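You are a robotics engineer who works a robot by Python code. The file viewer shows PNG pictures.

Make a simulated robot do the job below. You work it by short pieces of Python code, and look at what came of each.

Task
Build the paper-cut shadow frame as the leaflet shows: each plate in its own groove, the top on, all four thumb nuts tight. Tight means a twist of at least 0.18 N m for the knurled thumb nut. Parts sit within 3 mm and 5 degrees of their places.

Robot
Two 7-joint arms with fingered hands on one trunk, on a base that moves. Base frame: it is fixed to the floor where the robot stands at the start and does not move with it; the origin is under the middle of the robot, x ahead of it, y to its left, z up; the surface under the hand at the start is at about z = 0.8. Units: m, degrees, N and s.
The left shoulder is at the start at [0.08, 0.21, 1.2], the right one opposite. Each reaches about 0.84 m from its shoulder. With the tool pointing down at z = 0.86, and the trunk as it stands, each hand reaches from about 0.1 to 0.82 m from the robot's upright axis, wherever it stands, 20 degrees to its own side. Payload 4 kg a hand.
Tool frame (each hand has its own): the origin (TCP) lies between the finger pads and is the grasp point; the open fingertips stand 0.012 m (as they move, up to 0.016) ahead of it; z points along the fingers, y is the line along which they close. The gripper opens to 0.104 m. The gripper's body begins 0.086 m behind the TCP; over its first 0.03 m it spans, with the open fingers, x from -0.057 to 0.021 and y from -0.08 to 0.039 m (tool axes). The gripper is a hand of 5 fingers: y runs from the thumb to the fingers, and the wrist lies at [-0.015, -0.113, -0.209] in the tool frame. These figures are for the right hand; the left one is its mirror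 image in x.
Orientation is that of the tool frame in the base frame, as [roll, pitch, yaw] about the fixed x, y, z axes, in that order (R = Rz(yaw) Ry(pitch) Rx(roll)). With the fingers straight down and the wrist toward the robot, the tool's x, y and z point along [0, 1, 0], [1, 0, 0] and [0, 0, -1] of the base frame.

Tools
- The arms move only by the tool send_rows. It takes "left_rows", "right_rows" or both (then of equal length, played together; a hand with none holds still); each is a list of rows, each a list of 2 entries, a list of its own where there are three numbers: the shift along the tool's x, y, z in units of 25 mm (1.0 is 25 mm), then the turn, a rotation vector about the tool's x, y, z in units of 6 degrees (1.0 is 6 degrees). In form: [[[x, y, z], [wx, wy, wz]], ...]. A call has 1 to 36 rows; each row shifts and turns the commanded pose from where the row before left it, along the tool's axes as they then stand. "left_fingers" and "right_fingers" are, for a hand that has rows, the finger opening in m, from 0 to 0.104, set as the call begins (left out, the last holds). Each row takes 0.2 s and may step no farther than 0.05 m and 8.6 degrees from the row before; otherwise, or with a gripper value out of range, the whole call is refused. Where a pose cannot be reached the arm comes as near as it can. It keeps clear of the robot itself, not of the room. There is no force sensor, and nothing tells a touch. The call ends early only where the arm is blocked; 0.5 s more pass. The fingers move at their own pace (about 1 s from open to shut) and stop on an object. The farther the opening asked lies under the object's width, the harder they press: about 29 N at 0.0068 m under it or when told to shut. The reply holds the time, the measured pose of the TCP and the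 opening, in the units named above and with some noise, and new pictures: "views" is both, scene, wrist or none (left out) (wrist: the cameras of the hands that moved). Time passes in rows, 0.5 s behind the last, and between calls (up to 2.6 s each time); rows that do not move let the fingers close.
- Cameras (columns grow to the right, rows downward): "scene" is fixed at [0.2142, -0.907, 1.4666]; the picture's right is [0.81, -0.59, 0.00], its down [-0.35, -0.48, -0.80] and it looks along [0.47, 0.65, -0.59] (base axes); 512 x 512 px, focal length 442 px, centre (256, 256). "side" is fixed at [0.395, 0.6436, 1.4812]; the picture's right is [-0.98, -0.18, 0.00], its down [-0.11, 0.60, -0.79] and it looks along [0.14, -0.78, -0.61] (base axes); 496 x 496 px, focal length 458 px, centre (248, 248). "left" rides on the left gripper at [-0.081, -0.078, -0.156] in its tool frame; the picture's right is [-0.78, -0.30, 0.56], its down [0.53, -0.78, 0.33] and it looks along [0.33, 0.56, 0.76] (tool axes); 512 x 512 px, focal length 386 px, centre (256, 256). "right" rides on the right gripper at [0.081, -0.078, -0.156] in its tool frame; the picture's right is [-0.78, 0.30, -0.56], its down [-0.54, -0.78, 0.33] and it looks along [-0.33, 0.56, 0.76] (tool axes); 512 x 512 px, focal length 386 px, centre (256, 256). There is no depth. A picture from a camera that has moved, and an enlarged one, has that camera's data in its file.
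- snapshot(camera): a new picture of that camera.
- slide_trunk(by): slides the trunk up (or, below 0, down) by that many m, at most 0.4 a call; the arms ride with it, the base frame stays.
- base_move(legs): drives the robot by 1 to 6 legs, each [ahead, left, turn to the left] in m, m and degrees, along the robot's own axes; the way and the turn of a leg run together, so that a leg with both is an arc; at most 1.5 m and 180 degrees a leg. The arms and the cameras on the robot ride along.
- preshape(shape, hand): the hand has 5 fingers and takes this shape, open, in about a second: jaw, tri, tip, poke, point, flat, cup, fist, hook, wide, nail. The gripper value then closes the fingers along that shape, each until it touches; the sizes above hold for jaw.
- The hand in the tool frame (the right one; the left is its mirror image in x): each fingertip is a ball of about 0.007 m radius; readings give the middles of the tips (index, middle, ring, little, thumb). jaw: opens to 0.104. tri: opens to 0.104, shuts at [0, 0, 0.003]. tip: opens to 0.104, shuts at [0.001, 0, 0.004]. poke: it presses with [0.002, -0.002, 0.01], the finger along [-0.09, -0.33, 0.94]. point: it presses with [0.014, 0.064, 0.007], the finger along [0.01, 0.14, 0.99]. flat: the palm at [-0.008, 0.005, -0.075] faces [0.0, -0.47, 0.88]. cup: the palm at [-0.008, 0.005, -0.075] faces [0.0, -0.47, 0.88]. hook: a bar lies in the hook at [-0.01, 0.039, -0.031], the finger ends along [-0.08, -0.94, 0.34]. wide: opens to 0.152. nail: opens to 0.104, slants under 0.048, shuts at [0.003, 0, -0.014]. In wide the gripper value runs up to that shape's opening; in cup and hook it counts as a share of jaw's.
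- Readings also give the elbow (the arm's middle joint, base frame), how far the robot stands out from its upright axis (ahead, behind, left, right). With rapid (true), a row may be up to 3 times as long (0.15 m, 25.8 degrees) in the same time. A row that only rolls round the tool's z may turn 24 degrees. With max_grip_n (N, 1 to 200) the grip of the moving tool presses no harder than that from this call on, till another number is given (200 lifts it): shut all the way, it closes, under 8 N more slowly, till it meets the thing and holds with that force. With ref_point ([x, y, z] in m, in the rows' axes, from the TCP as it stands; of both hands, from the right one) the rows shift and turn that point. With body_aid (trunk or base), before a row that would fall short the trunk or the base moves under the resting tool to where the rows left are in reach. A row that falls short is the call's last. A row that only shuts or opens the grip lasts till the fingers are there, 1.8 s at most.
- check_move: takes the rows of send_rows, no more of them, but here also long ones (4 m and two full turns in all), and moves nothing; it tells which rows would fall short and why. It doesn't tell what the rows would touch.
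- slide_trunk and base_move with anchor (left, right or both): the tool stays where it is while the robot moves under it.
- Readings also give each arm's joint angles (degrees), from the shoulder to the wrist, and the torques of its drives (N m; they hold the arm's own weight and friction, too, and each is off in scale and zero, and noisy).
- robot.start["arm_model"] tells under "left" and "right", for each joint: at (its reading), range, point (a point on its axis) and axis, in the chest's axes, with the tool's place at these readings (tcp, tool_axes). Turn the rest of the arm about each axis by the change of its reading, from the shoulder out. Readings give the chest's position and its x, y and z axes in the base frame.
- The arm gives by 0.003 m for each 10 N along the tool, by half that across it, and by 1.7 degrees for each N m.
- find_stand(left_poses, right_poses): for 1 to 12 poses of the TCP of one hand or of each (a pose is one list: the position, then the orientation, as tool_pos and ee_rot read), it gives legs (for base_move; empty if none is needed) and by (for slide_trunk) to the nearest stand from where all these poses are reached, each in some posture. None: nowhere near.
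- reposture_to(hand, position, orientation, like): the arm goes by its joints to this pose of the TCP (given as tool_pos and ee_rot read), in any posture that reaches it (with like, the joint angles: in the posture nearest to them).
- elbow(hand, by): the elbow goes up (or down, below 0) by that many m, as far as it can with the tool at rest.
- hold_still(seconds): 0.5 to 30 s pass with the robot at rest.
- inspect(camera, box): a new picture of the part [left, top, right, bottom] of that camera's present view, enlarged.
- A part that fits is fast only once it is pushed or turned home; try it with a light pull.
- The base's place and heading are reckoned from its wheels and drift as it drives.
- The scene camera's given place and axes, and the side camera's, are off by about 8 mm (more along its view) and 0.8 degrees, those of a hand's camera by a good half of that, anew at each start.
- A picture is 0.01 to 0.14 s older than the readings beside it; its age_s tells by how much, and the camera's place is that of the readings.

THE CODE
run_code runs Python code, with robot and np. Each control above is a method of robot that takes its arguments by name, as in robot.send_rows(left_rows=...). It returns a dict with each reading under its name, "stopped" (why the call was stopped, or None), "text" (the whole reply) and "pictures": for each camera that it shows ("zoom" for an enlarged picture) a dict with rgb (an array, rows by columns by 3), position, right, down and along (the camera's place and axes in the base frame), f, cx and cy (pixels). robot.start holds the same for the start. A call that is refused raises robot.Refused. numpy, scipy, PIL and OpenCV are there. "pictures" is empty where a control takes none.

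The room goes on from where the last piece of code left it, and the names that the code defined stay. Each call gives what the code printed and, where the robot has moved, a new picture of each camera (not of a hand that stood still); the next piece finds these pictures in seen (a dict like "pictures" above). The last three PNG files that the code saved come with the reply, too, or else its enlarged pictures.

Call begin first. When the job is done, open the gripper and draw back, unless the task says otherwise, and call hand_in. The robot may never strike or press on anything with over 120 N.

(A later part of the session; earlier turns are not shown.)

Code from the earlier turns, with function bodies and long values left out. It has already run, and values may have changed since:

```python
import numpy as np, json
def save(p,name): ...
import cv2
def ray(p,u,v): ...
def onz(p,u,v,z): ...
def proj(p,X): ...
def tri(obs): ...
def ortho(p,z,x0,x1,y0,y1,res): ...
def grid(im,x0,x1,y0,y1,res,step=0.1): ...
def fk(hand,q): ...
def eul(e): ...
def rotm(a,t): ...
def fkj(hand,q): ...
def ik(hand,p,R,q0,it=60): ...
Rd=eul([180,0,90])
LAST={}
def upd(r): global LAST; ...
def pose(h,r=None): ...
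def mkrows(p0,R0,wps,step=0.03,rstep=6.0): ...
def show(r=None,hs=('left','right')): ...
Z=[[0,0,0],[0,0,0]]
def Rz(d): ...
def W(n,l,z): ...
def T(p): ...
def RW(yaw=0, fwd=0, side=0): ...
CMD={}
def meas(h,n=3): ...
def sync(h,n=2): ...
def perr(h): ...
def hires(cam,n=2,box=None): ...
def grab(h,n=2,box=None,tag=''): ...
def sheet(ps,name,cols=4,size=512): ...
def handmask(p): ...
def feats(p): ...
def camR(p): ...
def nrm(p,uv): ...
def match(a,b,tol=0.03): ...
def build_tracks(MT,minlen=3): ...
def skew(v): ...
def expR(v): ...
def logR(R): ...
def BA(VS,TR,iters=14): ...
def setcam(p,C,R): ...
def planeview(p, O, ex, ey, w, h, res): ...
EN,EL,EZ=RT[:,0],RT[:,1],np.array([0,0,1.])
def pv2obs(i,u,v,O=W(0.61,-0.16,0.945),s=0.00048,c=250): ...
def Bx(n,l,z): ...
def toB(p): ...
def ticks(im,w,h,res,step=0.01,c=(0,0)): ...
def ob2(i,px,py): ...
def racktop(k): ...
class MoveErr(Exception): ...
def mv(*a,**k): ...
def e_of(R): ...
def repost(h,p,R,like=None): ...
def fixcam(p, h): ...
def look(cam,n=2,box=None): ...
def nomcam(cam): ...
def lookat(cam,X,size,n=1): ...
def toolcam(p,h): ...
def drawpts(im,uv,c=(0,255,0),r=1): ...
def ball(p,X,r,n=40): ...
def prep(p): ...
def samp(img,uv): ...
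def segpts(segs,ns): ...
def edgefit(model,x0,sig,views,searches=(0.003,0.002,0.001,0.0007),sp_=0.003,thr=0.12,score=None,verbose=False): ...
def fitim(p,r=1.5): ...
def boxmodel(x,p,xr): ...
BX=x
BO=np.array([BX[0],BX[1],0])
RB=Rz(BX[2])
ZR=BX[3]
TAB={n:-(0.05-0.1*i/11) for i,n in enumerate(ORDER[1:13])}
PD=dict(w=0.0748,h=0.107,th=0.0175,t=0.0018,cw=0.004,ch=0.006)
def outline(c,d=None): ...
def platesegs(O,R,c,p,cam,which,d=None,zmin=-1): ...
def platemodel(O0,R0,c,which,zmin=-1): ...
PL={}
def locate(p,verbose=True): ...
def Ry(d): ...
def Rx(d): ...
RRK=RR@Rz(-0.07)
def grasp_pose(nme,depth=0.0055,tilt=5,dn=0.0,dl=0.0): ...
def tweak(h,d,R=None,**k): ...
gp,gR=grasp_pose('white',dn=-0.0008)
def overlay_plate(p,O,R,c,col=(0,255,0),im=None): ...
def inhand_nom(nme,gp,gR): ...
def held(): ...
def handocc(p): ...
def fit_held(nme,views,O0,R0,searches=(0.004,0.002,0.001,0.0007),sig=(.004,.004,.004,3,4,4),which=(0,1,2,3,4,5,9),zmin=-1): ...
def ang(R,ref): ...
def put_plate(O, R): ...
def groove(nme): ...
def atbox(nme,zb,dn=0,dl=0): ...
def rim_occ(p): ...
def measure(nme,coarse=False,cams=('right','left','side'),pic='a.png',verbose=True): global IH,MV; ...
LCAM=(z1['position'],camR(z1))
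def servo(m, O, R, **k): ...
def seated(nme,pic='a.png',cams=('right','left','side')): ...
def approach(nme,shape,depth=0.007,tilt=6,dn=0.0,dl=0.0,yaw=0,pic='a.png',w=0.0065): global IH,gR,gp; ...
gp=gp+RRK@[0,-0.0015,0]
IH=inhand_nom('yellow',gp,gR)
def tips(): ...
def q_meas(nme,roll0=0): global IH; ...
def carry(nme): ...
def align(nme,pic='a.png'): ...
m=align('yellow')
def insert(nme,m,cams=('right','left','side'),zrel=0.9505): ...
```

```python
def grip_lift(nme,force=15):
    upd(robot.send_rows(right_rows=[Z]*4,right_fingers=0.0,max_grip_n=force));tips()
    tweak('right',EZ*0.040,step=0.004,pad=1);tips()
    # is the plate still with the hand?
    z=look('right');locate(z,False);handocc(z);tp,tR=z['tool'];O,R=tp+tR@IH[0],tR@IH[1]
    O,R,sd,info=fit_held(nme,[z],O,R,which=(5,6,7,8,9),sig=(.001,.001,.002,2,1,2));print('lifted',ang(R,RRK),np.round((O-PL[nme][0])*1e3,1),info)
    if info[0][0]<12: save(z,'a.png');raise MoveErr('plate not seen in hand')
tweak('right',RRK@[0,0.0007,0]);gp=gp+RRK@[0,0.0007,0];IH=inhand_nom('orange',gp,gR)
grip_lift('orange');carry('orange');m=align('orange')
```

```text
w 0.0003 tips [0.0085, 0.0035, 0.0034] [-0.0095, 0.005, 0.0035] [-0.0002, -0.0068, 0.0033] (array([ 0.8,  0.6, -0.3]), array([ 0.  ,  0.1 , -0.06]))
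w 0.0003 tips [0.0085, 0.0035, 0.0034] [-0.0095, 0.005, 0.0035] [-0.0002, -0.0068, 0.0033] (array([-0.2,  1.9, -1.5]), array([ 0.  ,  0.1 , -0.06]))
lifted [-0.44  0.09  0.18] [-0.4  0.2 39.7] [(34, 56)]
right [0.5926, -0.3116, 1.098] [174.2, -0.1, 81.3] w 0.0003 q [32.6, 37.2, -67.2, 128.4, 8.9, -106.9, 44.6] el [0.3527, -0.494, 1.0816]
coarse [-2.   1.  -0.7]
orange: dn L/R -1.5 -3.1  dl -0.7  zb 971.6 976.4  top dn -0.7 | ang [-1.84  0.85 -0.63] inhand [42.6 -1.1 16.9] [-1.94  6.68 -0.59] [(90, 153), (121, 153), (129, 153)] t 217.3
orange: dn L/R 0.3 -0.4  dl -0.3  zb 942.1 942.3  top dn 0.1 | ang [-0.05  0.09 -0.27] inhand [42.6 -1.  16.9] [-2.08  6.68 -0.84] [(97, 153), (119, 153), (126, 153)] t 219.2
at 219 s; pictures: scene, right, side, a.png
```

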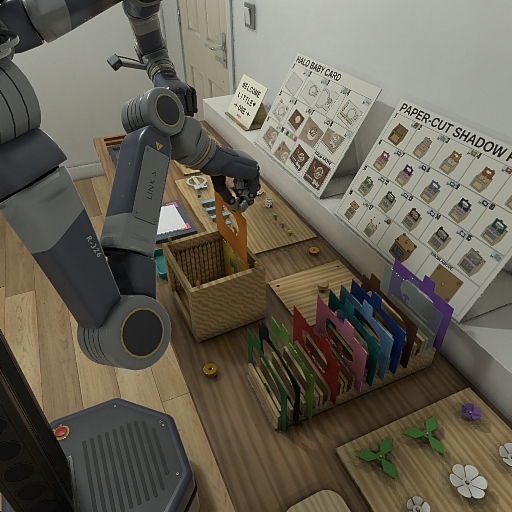

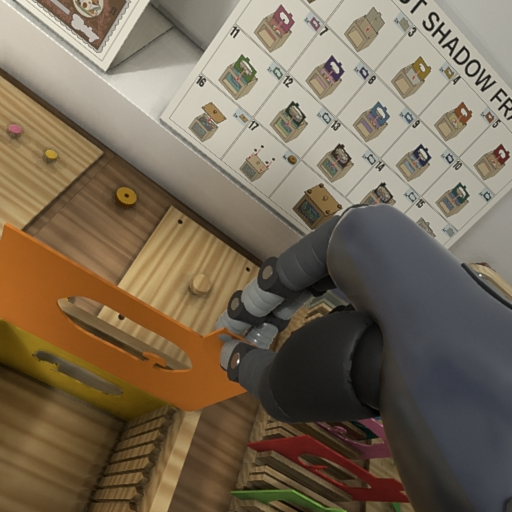

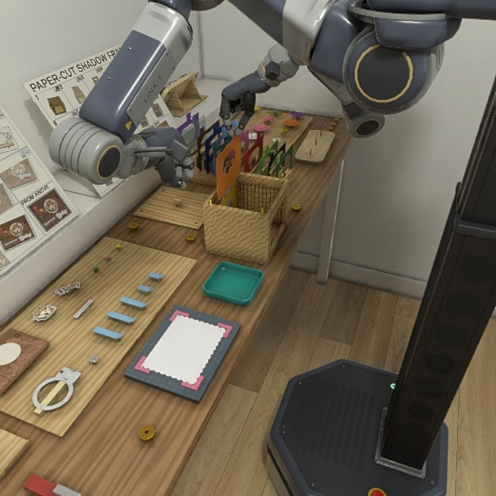

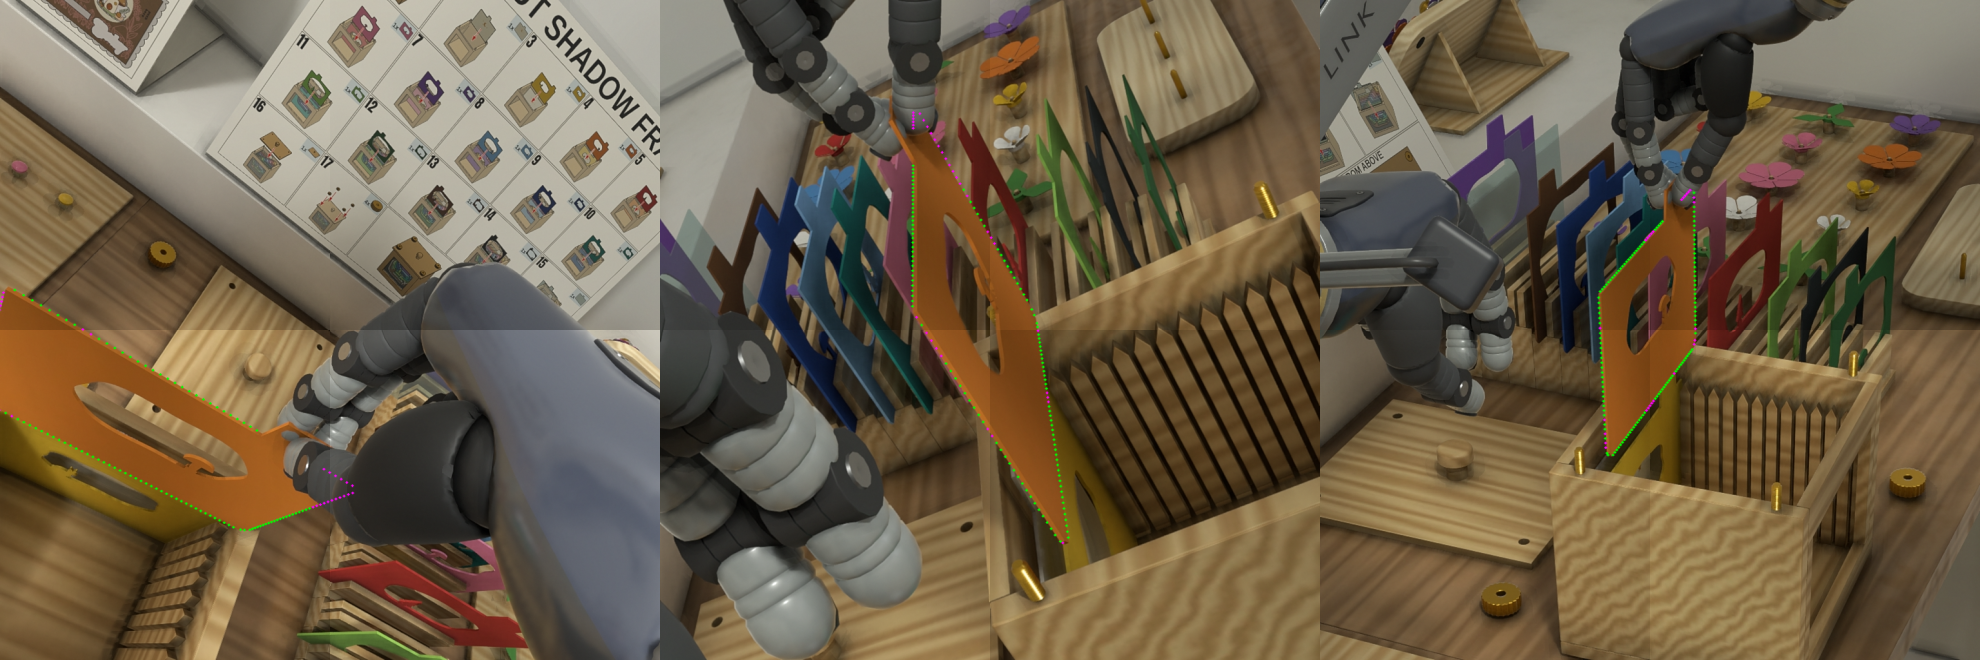

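```python
def elbow_to(zt,h='right',tol=0.03):
    d=zt-LAST[h+'_elbow'][2]
    if abs(d)>tol: upd(robot.elbow(hand=h,by=float(d)));print('elbow',LAST[h+'_elbow'],LAST[h+'_joint angles'])
elbow_to(1.19)
m=measure('orange',pic=None)
insert('orange',m)
```

```text
elbow [0.3622, -0.5979, 1.1909] [47.4, 62.4, -96.6, 127.9, 22.2, -88.2, 73.7]
orange: dn L/R 0.3 -0.7  dl -0.9  zb 941.5 942.0  top dn 0.1 | ang [-0.2   0.15 -0.37] inhand [43.2 -1.1 16.6] [-2.21  6.71 -0.87] [(96, 153), (124, 153), (126, 153)] t 220.7
orange: dn L/R 2.9 2.3  dl -1.1  zb 916.8 901.9  top dn 0.8 | ang [ 5.7  -0.95 -0.28] inhand [38.4 -2.2 13.1] [ 3.67  6.66 -1.04] [(41, 153), (42, 153), (50, 153)] t 223.7
Traceback (most recent call last):
  File "code43", line 7, in <module>
    insert('orange',m)
    ~~~~~~^^^^^^^^^^^^
  File "code40", line 10, in insert
    if da>1.3 or dp>0.0025 or max(abs(m['bl'][0]-g),abs(m['br'][0]-g))>0.0015 or max(m['bl'][2],m['br'][2])>0.902: raise MoveErr('plate shifted in the hand')
                                                                                                                   ^^^^^^^^^^^^^^^^^^^^^^^^^^^^^^^^^^^^^^^^^^
MoveErr: plate shifted in the hand
at 224 s; pictures: scene, right, side, a.png
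```

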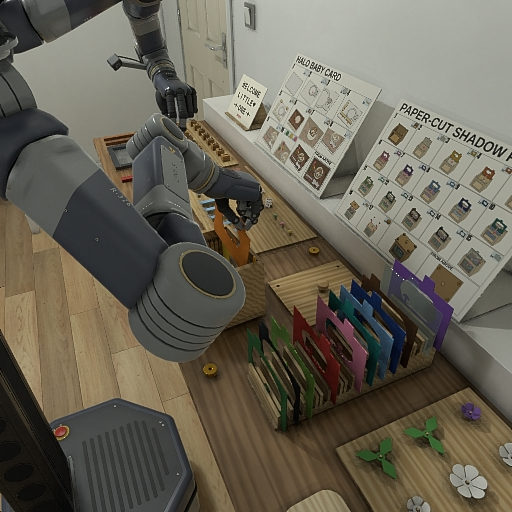

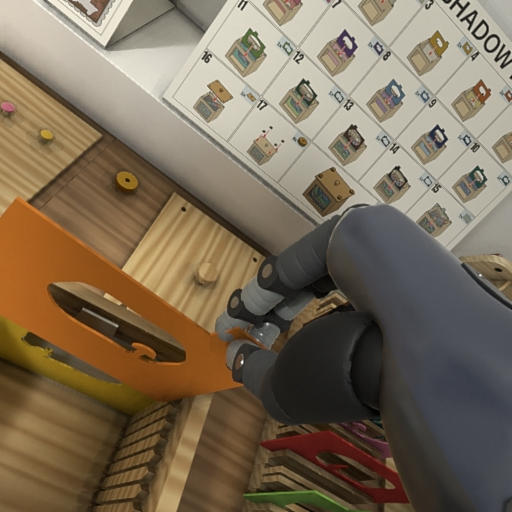

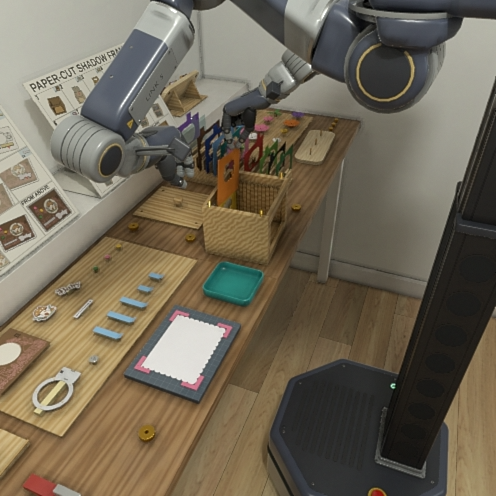

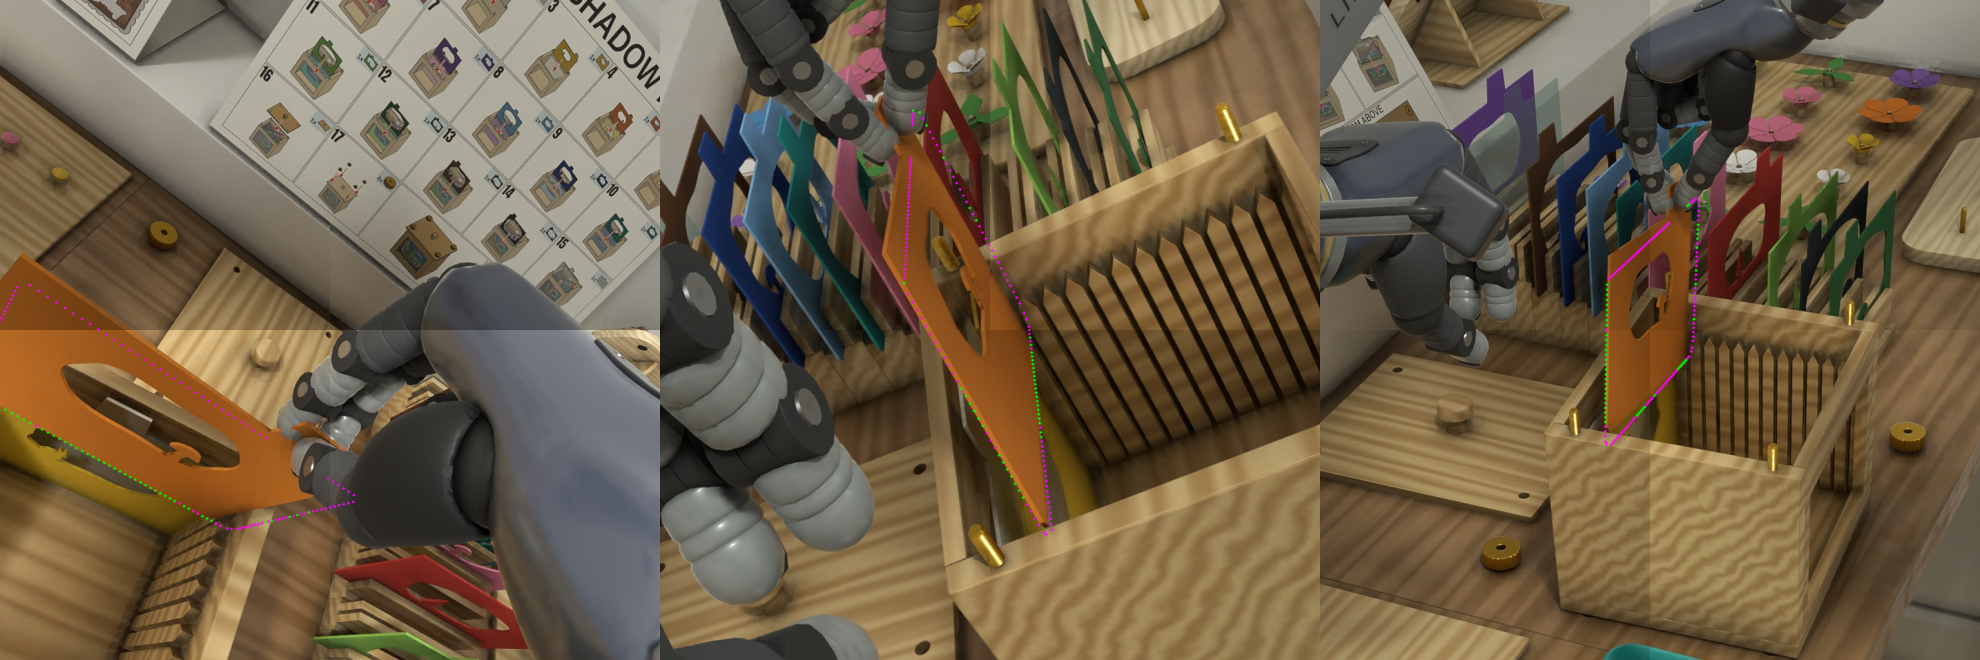

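```python
show();tips()
z1=look('left');locate(z1);print('left cam shift',T(z1['position']-LCAM[0])*1e3,ang(camR(z1),LCAM[1]))
def boxcheck(views,upd_=False):
    global BX,BO,RB
    x,sd,info=edgefit(lambda x,p,xr:boxmodel(np.r_[x,BX[3:]],p,np.r_[xr,BX[3:]]),BX[:3],[.003,.003,1],views,searches=(0.002,0.001,0.0007))
    print('box shift',np.round(T(np.r_[x[:2]-BX[:2],0])*1e3,1),'yaw',round(x[2]-BX[2],2),info)
    if upd_: BX=np.r_[x,BX[3:]];BO=np.array([BX[0],BX[1],0]);RB=Rz(BX[2])
    return x
zs=lookat('side',Bx(0,0,0.9),0.26,2);zr=look('right');locate(zr);handocc(zr)
boxcheck([z1,zs,zr]);boxcheck([zs]);boxcheck([z1])
LCAM=(z1['position'],camR(z1))
piv=IH[0]+IH[1]@[0,TAB['orange'],0.012];Rn=IH[1]@Rx(6);IH=(piv-Rn@[0,TAB['orange'],0.012],Rn)
m=measure('orange',coarse=True)
print(m['bl'],m['br'])
z=lookat('left',Bx(0.045,0.075,0.935),0.05);z2=lookat('side',Bx(0.045,0.075,0.935),0.05);z3=lookat('right',CMD['right'][0],0.06)
sheet([z,z2,z3],'b.png',3,600)
```

```text
left [0.6265, -0.0165, 1.1013] [154.3, 8.8, -4.9] w 0.0071 q [-6.6, 105.4, 126.7, 91.3, -90.8, -115.4, -154.5] el [0.5845, -0.044, 1.416]
right [0.5941, -0.3222, 1.0273] [172.4, -2.0, 81.9] w 0.0003 q [51.3, 59.2, -105.3, 125.2, 14.0, -81.9, 75.1] el [0.346, -0.597, 1.1734]
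w 0.0003 tips [0.0098, 0.0051, 0.0042] [-0.0095, 0.0052, 0.0028] [-0.003, -0.0049, 0.0018] (array([ 1.3, -4.9,  6. ]), array([-0.05, -0.58, -0.53]))
locate left 76 / 89 [-0.2  0.4  0.3] [ 0.01  0.   -0.01]
left cam shift [-0.2701 -3.0602  0.9557] [-0.07  0.08  0.09]
locate right 451 / 492 [ 0.1 -0.4 -0.3] [ 0.03  0.08 -0.04]
box shift [ 1.3 -3.1  0. ] yaw 0.13 [(76, 442), (49, 346), (37, 442)]
box shift [ 0.1 -1.3  0. ] yaw -0.52 [(69, 346)]
box shift [ 0.4 -4.8  0. ] yaw 0.35 [(117, 442)]
coarse [4.  0.5 2.1]
orange: dn L/R -2.5 1.8  dl 13.0  zb 935.0 903.5  top dn 1.6 | ang [12.11  0.86  1.76] inhand [41.1 -0.4  5.2] [10.21  8.46  0.53] [(95, 153), (115, 153), (113, 153)] t 223.7
[0.0424 0.0863 0.935 ] [ 0.0467 -0.0603  0.9035]
at 224 s; pictures: a.png, b.png
```

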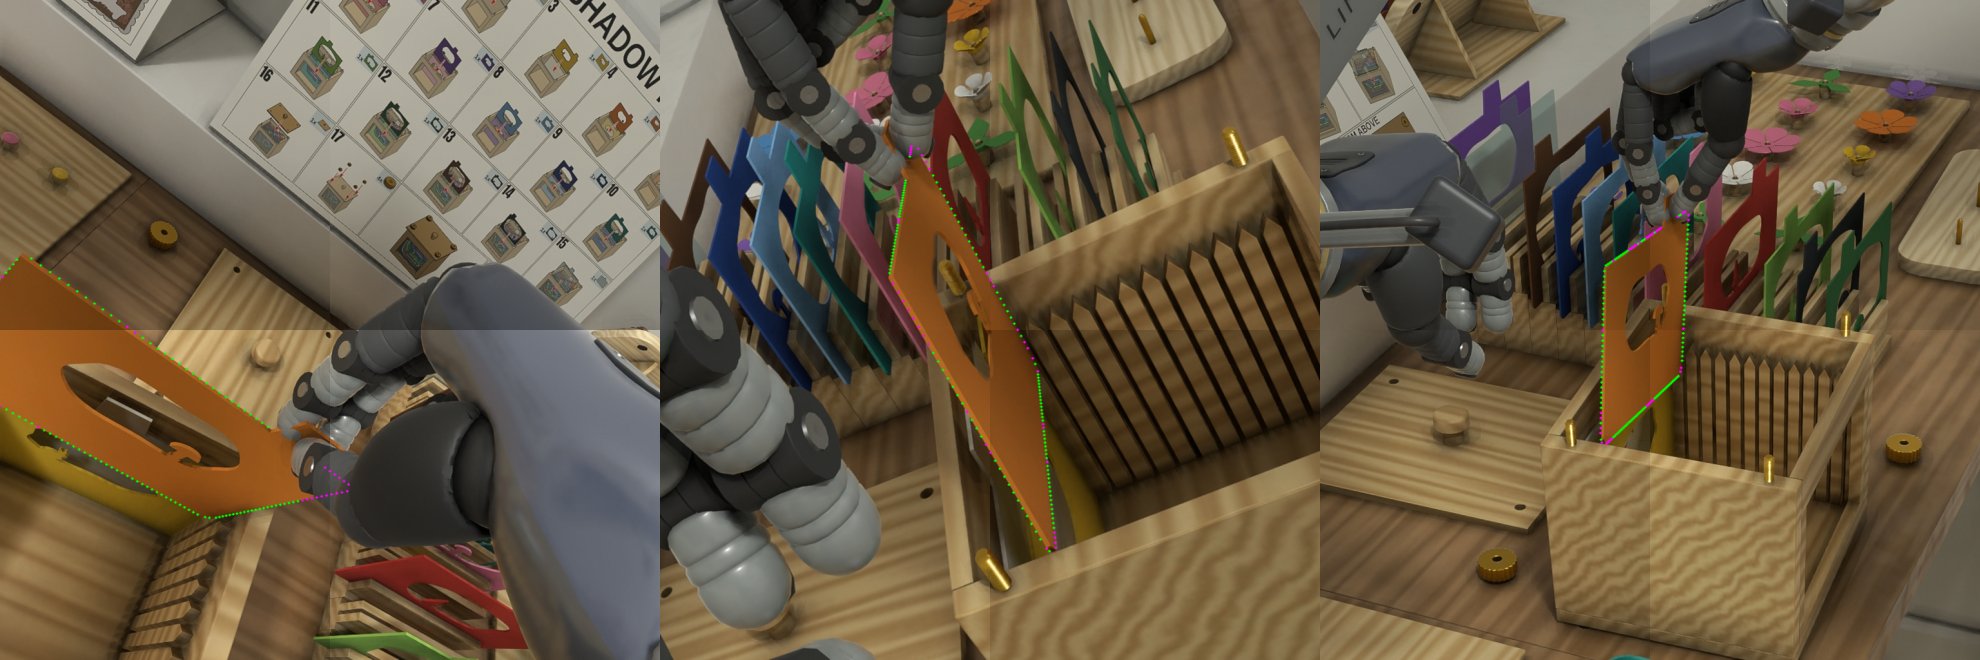

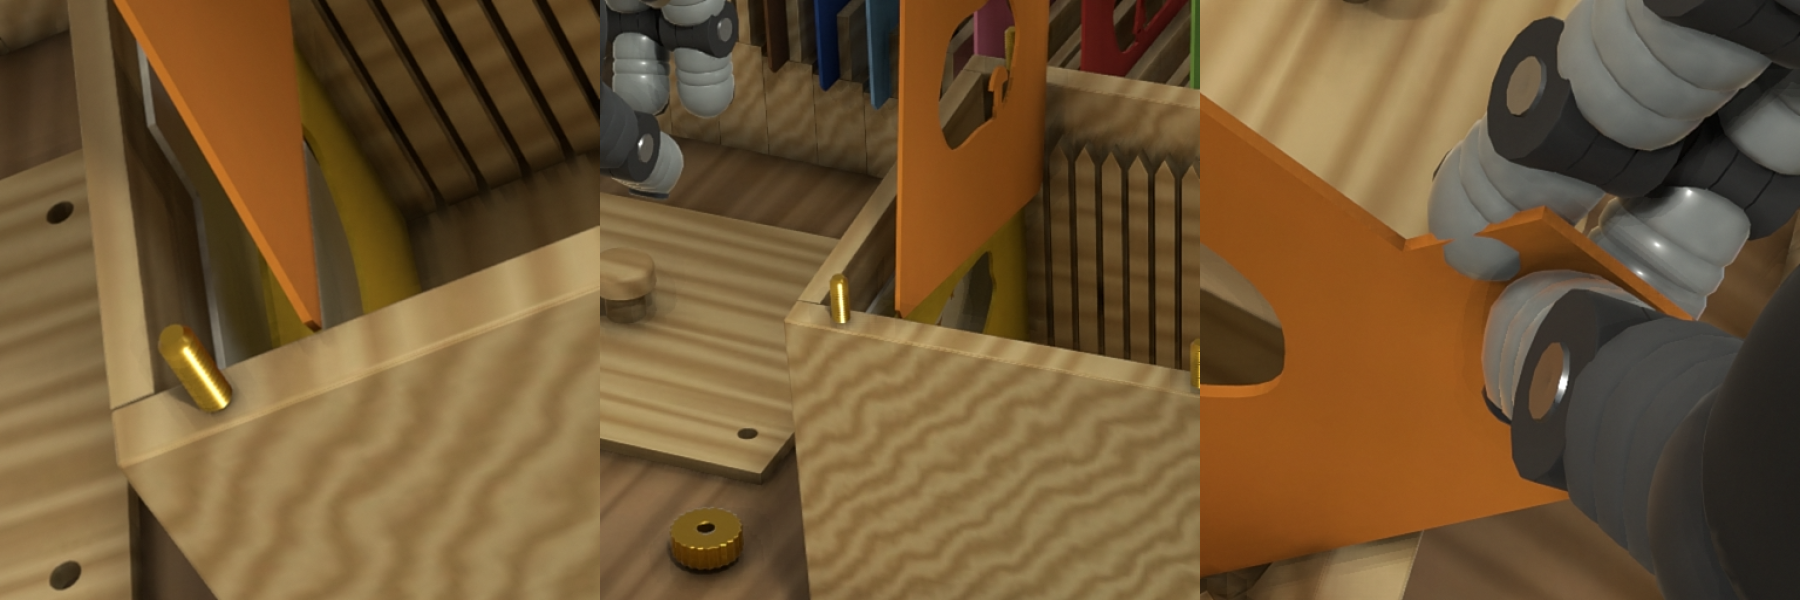

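```python
tweak('right',EZ*0.02,step=0.004,pad=1);tips()
tweak('right',EZ*0.05,step=0.008,pad=1);tips()
z1=look('left');locate(z1);print('left cam shift',T(z1['position']-LCAM[0])*1e3,ang(camR(z1),LCAM[1]));LCAM=(z1['position'],camR(z1))
zs=lookat('side',Bx(0,0,0.9),0.26,2);zr=look('right');locate(zr);handocc(zr)
boxcheck([zs]);boxcheck([z1]);boxcheck([z1,zs,zr])
sheet([fitim(p) for p in (zr,z1,zs)],'b.png',3,660)
m=measure('orange',coarse=True)
```

```text
w 0.0003 tips [0.0098, 0.0051, 0.0042] [-0.0095, 0.0052, 0.0028] [-0.0007, -0.0051, 0.0019] (array([-0.1,  2.5, -0.9]), array([ 0.01,  0.23, -0.  ]))
w 0.0003 tips [0.0101, 0.0037, 0.0038] [-0.0095, 0.0052, 0.0028] [-0.0018, -0.0045, 0.0019] (array([-0.2,  2. , -0.7]), array([ 0.22,  0.04, -0.01]))
locate left 75 / 89 [-0.4  0.9 -0.1] [-0.03 -0.05 -0.07]
left cam shift [0.8375 2.8563 0.3373] [ 0.06  0.02 -0.13]
locate right 468 / 514 [ 0.2 -0.4 -0. ] [-0.04  0.12 -0.05]
box shift [-0.6  2.3  0. ] yaw -0.81 [(84, 346)]
box shift [-0.6  3.3  0. ] yaw -0.39 [(133, 442)]
box shift [-0.9  3.6  0. ] yaw -0.19 [(126, 442), (94, 346), (36, 442)]
coarse [-4.  -0.5  3.5]
orange: dn L/R -12.1 2.2  dl 15.5  zb 990.8 965.4  top dn -2.9 | ang [9.74 0.67 5.55] inhand [40.5 -3.3  8.7] [7.87 7.66 4.06] [(84, 153), (106, 153), (110, 153)] t 226.7
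at 227 s; pictures: scene, right, side, b.png, a.png
```

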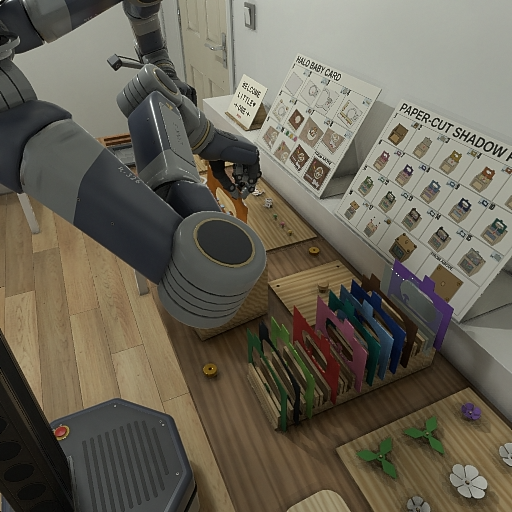

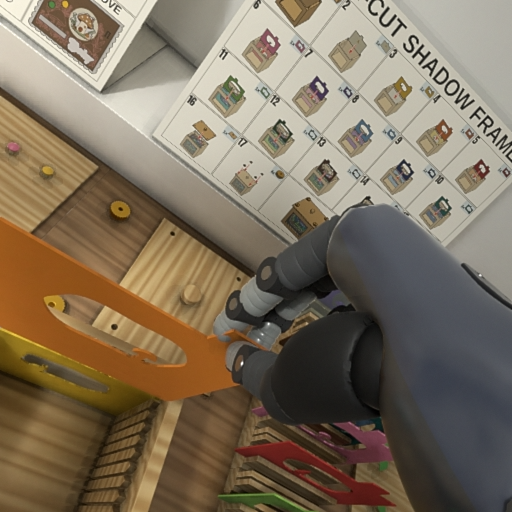

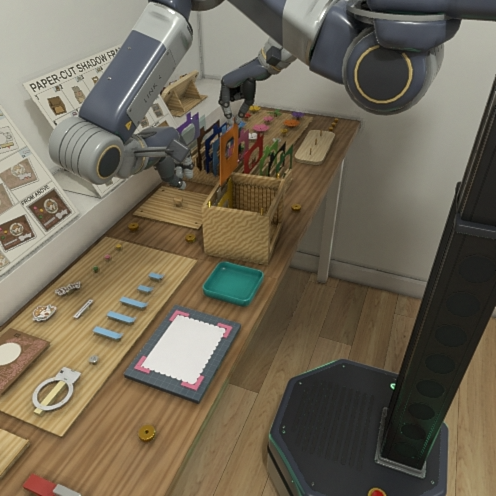

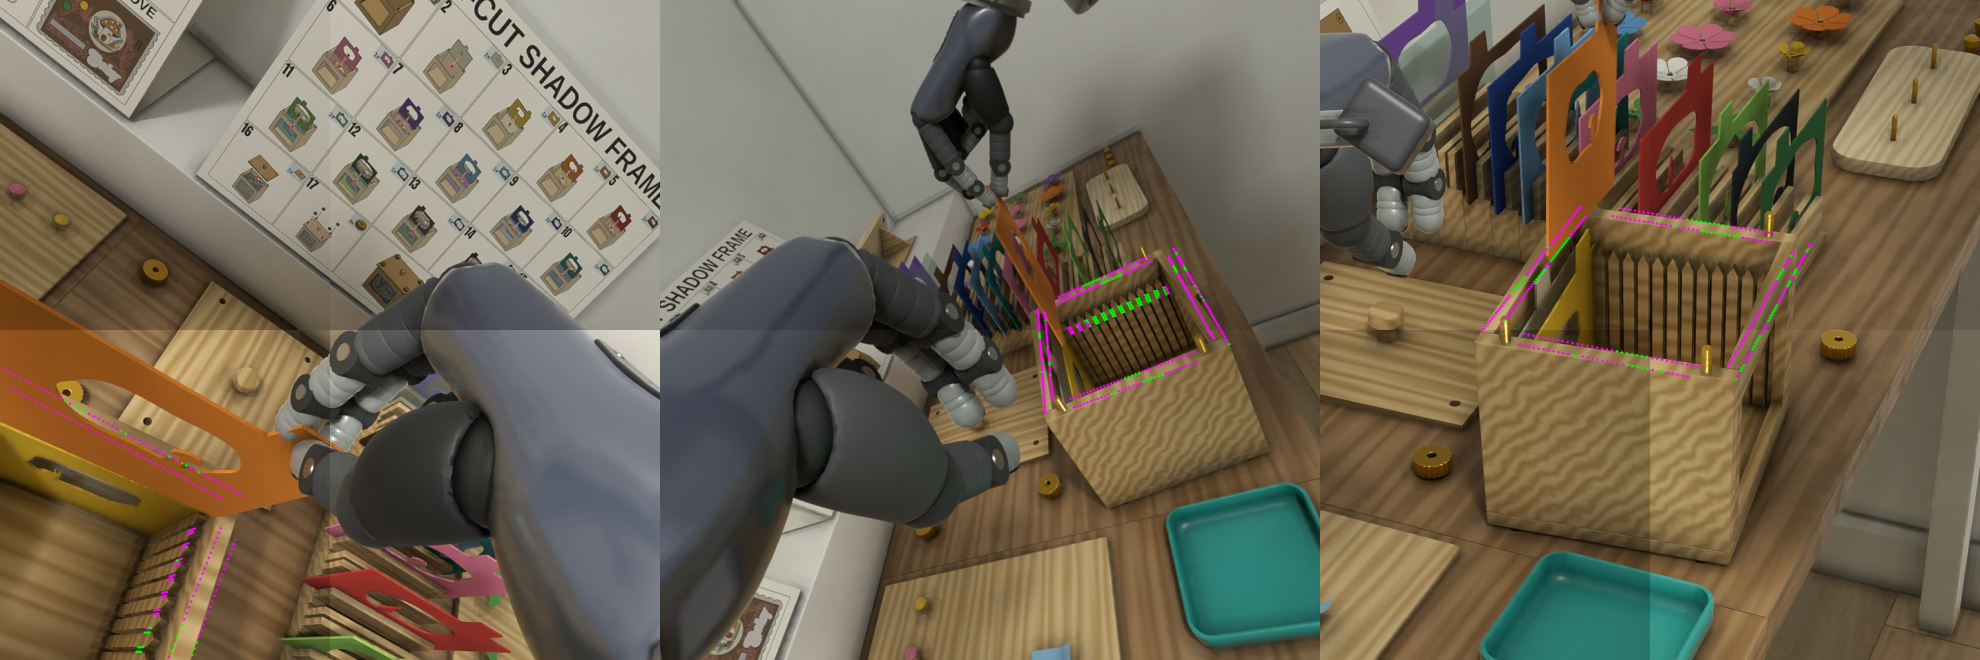

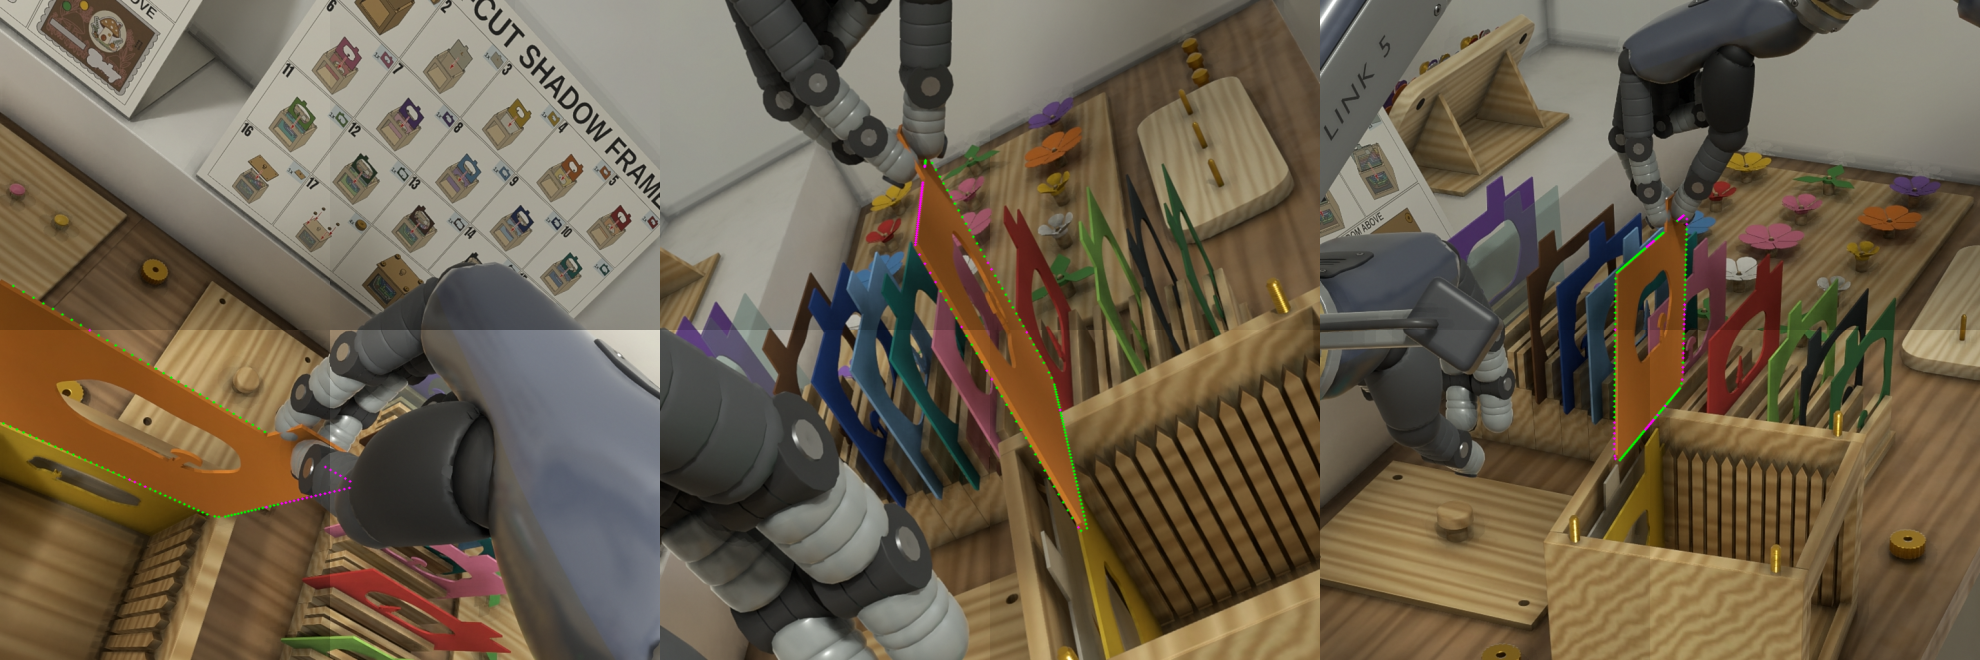

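```python
def edgescore(p,P,D,cap=0.3,blur=1.5):
    key='gm%.1f'%blur
    if key not in p:
        prep(p);g=cv2.GaussianBlur(p['lg'],(0,0),blur);p[key]=(cv2.Sobel(g,cv2.CV_32F,1,0)/8,cv2.Sobel(g,cv2.CV_32F,0,1)/8)
    uv=proj(p,P)[None];t=proj(p,P+D*1e-3)[None]-uv;t/=np.linalg.norm(t,axis=2,keepdims=True)
    g=np.linalg.norm(samp(p[key][0],uv)*-t[...,1:]+samp(p[key][1],uv)*t[...,:1],axis=2)[0]*(samp(p['m'],uv)[0]>200)
    return np.minimum(g,cap).sum()
def rimsegs(x):
    R=Rz(x[2]);O=np.array([x[0],x[1],0]);f=lambda *a:O+R@np.array(a);zr,il,inn,ol,on=BX[3:8];S=[]
    for s in(1,-1): S+=[(f(-inn,s*il,zr),f(inn,s*il,zr)),(f(s*inn,-il,zr),f(s*inn,il,zr)),(f(-on,s*ol,zr),f(on,s*ol,zr)),(f(s*on,-ol,zr),f(s*on,ol,zr))]
    return S
def boxcoarse(views,rng=0.008,yr=5):
    P0,D0=segpts(rimsegs([0,0,0]),[25]*8);best=(-1,)
    for yw in np.arange(-yr,yr+.01,0.5):
        R=Rz(BX[2]+yw);P1,D1=P0@R.T,D0@R.T
        for a in np.arange(-rng,rng+1e-6,0.001):
            for b in np.arange(-rng,rng+1e-6,0.001):
                s=sum(edgescore(p,P1+[BX[0]+a,BX[1]+b,0],D1) for p in views)
                if s>best[0]: best=(s,BX[0]+a,BX[1]+b,BX[2]+yw)
    return np.array(best[1:])
BX0=BX.copy()
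x=boxcoarse([z1,zs]);print(T(np.r_[x[:2]-BX[:2],0])*1e3,x[2]-BX[2])
BX=np.r_[x,BX[3:]];boxcheck([zs]);boxcheck([z1]);boxcheck([zr]);boxcheck([z1,zs,zr],True)
print('total',T(np.r_[BX[:2]-BX0[:2],0])*1e3,BX[2]-BX0[2])
sheet([fitim(p) for p in (zr,z1,zs)],'b.png',3,660)
```

```text
[4.1789 4.8515 0.    ] 4.0
box shift [0.4 0.2 0. ] yaw -0.54 [(288, 346)]
box shift [ 0.4 -0.5  0. ] yaw -0.57 [(303, 442)]
box shift [0.5 0.  0. ] yaw -0.59 [(167, 442)]
box shift [ 0.4 -0.   0. ] yaw -0.55 [(261, 442), (271, 346), (165, 442)]
total [4.5633 4.8405 0.    ] 3.451463011781258
at 227 s; pictures: b.png
```

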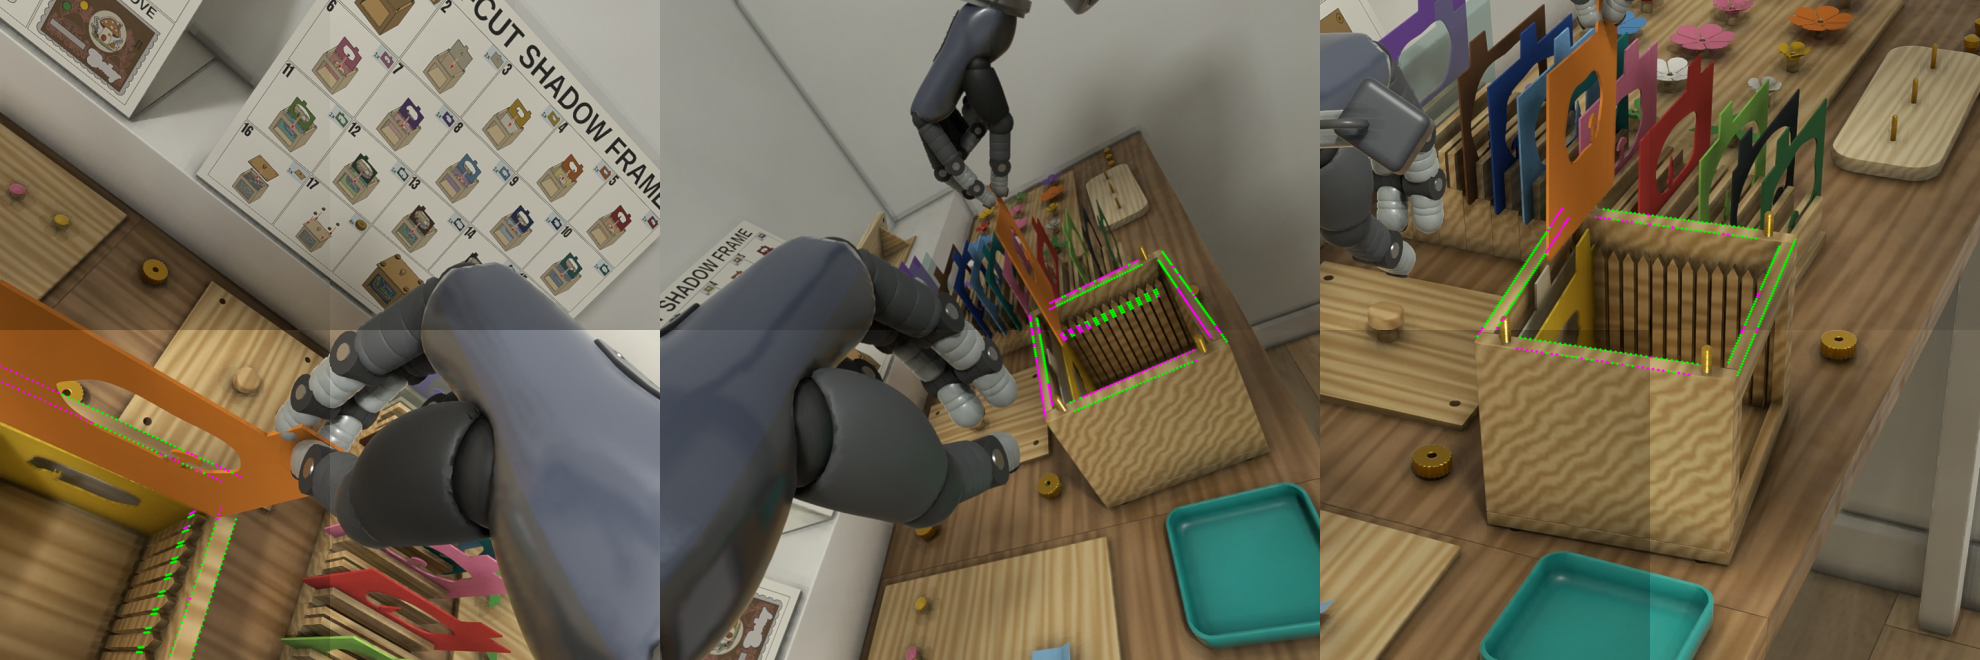

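```python
def cam_on_box(p,sig=0.0008):
    def mdl(x,q,xr): return [(a+x,b+x) for a,b in boxmodel(BX,q,BX)]
    occ=p.pop('occ',None)
    x,sd,info=edgefit(mdl,[0,0,0],[sig]*3,[p],searches=(0.0015,0.0008))
    if occ: p['occ']=occ
    if info[0][0]>40:
        setcam(p,p['position']-x,camR(p))
        if 'tool' in p: p['tool']=(p['tool'][0]-x,p['tool'][1])
    return np.round(T(x)*1e3,1),info[0][0]
def measure(nme,coarse=False,cams=('right','left','side'),pic='a.png',verbose=True):
    global IH,MV
    z=look('right');locate(z,False);vs=[z];handocc(z);cb=[cam_on_box(z,0.0005)]
    tp,tR=z['tool'];O,R=tp+tR@IH[0],tR@IH[1];ctr=(O-EZ*0.05)*0.6+Bx(0,0,0.92)*0.4
    if 'left' in cams:
        z1=lookat('left',ctr,0.26,2);setcam(z1,*LCAM);z1['mask']=handmask(z1);cb.append(cam_on_box(z1));vs.append(z1)
    for c in('side','scene'):
        if c in cams: vs.append(lookat(c,ctr,0.26,2));cb.append(cam_on_box(vs[-1],0.0004))
    for p in vs: rim_occ(p);prep(p)
    piv=O+R@[0,TAB[nme],0.012]
    if coarse:
        def sc(a):
            Rn=R@expR(np.radians(a));On=piv-Rn@[0,TAB[nme],0.012];s=0
            for p in vs:
                S=platesegs(On,Rn,TAB[nme],p,(p['position']-On)@Rn,(0,2,4,5,9))
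                if not S: continue
                P,D=segpts(S,[max(2,int(np.linalg.norm(b-a_)/0.006)) for a_,b in S]);k=~p['occ'](P)
                if k.sum()>1: s+=edgescore(p,P[k],D[k],0.35,2.0)
            return s
        cand=sorted([(sc((a,b,c)),a,b,c) for a in(-3,0,3) for b in np.arange(-4,4.1,1) for c in np.arange(-8.4,8.5,1.4)])[::-1]
        top=[max((sc((a0+a,b+db,c+dc)),a0+a,b+db,c+dc) for a in np.arange(-3,3.1,.75) for db in(-.5,0,.5) for dc in (-.7,0,.7)) for _,a0,b,c in cand[:4]]
        a=max(top)[1:];R=R@expR(np.radians(a));O=piv-R@[0,TAB[nme],0.012]
    O,R,sd,info=fit_held(nme,vs,O,R,searches=(0.003,0.0015,0.001,0.0007))
    IH=(tR.T@(O-tp),tR.T@R);MV=vs
    bl,br=toB(O+R@[0,0.075,-PD['h']]),toB(O+R@[0,-0.075,-PD['h']]);g=groove(nme)
    out=dict(O=O,R=R,tool=(tp,tR),bl=bl,br=br,ang=ang(R,RB),info=info,ih=ang(IH[1],Rd.T),inl=sum(i[0] for i in info))
    if verbose: print('%s: dn %.1f %.1f gap %.1f %.1f z-rim %.1f %.1f top dn %.1f ang'%(nme,(bl[0]-g)*1e3,(br[0]-g)*1e3,(0.076-bl[1])*1e3,(0.076+br[1])*1e3,(bl[2]-ZR)*1e3,(br[2]-ZR)*1e3,(toB(O)[0]-g)*1e3),out['ang'],'ih',np.round(IH[0]*1e3,1),out['ih'],[i[0] for i in info],'cam',*[c[0] for c in cb])
    if pic: sheet([fitim(p) for p in vs],pic,len(vs),660 if len(vs)>2 else 900)
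    return out
def lead(nme,s,roll,gap,dz):
    R=RB@Rx(-s*roll);c=Bx(groove(nme),s*(0.076-gap),ZR+dz);return c-R@[0,s*0.075,-PD['h']],R
m=measure('orange',pic=None)
servo(m,*lead('orange',-1,2.5,0.003,0.03),step=0.006,rstep=1.5,pad=1)
m=measure('orange',coarse=True,pic=None)
servo(m,*lead('orange',-1,2.5,0.003,0.005),step=0.006,rstep=1.5,pad=1)
m=measure('orange');show(hs=['right'])
```

```text
orange: dn -12.1 -6.7 gap -7.2 11.4 z-rim 56.0 30.7 top dn -8.4 ang [9.68 0.33 2.1 ] ih [41.2 -3.5  8.1] [7.79 7.61 4.06] [87, 122, 115] cam [ 0.1 -0.   0. ] [-0.1  0.7  0.8] [ 0.  -0.  -0.2]
orange: dn 0.6 -0.8 gap -0.5 2.6 z-rim 36.4 30.5 top dn 0.5 ang [ 2.25  0.34 -0.51] ih [40.5 -2.7  8.5] [7.51 8.11 3.47] [86, 130, 126] cam [ 0.1 -0.  -0.1] [0.  0.6 0.8] [ 0.   0.  -0.2]
orange: dn -0.9 -0.7 gap -1.3 3.4 z-rim 12.0 5.3 top dn -0.1 ang [2.56 0.39 0.09] ih [40.9 -2.8  8.1] [7.36 8.34 3.58] [91, 129, 130] cam [ 0.1 -0.1  0. ] [-0.2  0.6  0.9] [ 0.   0.  -0.1]
right [0.6008, -0.3084, 1.0624] [172.0, 4.6, 80.8] w 0.0003 q [37.3, 65.3, -96.4, 124.9, 20.4, -96.4, 77.3] el [0.4052, -0.5783, 1.203]
at 230 s; pictures: scene, right, side, a.png
```

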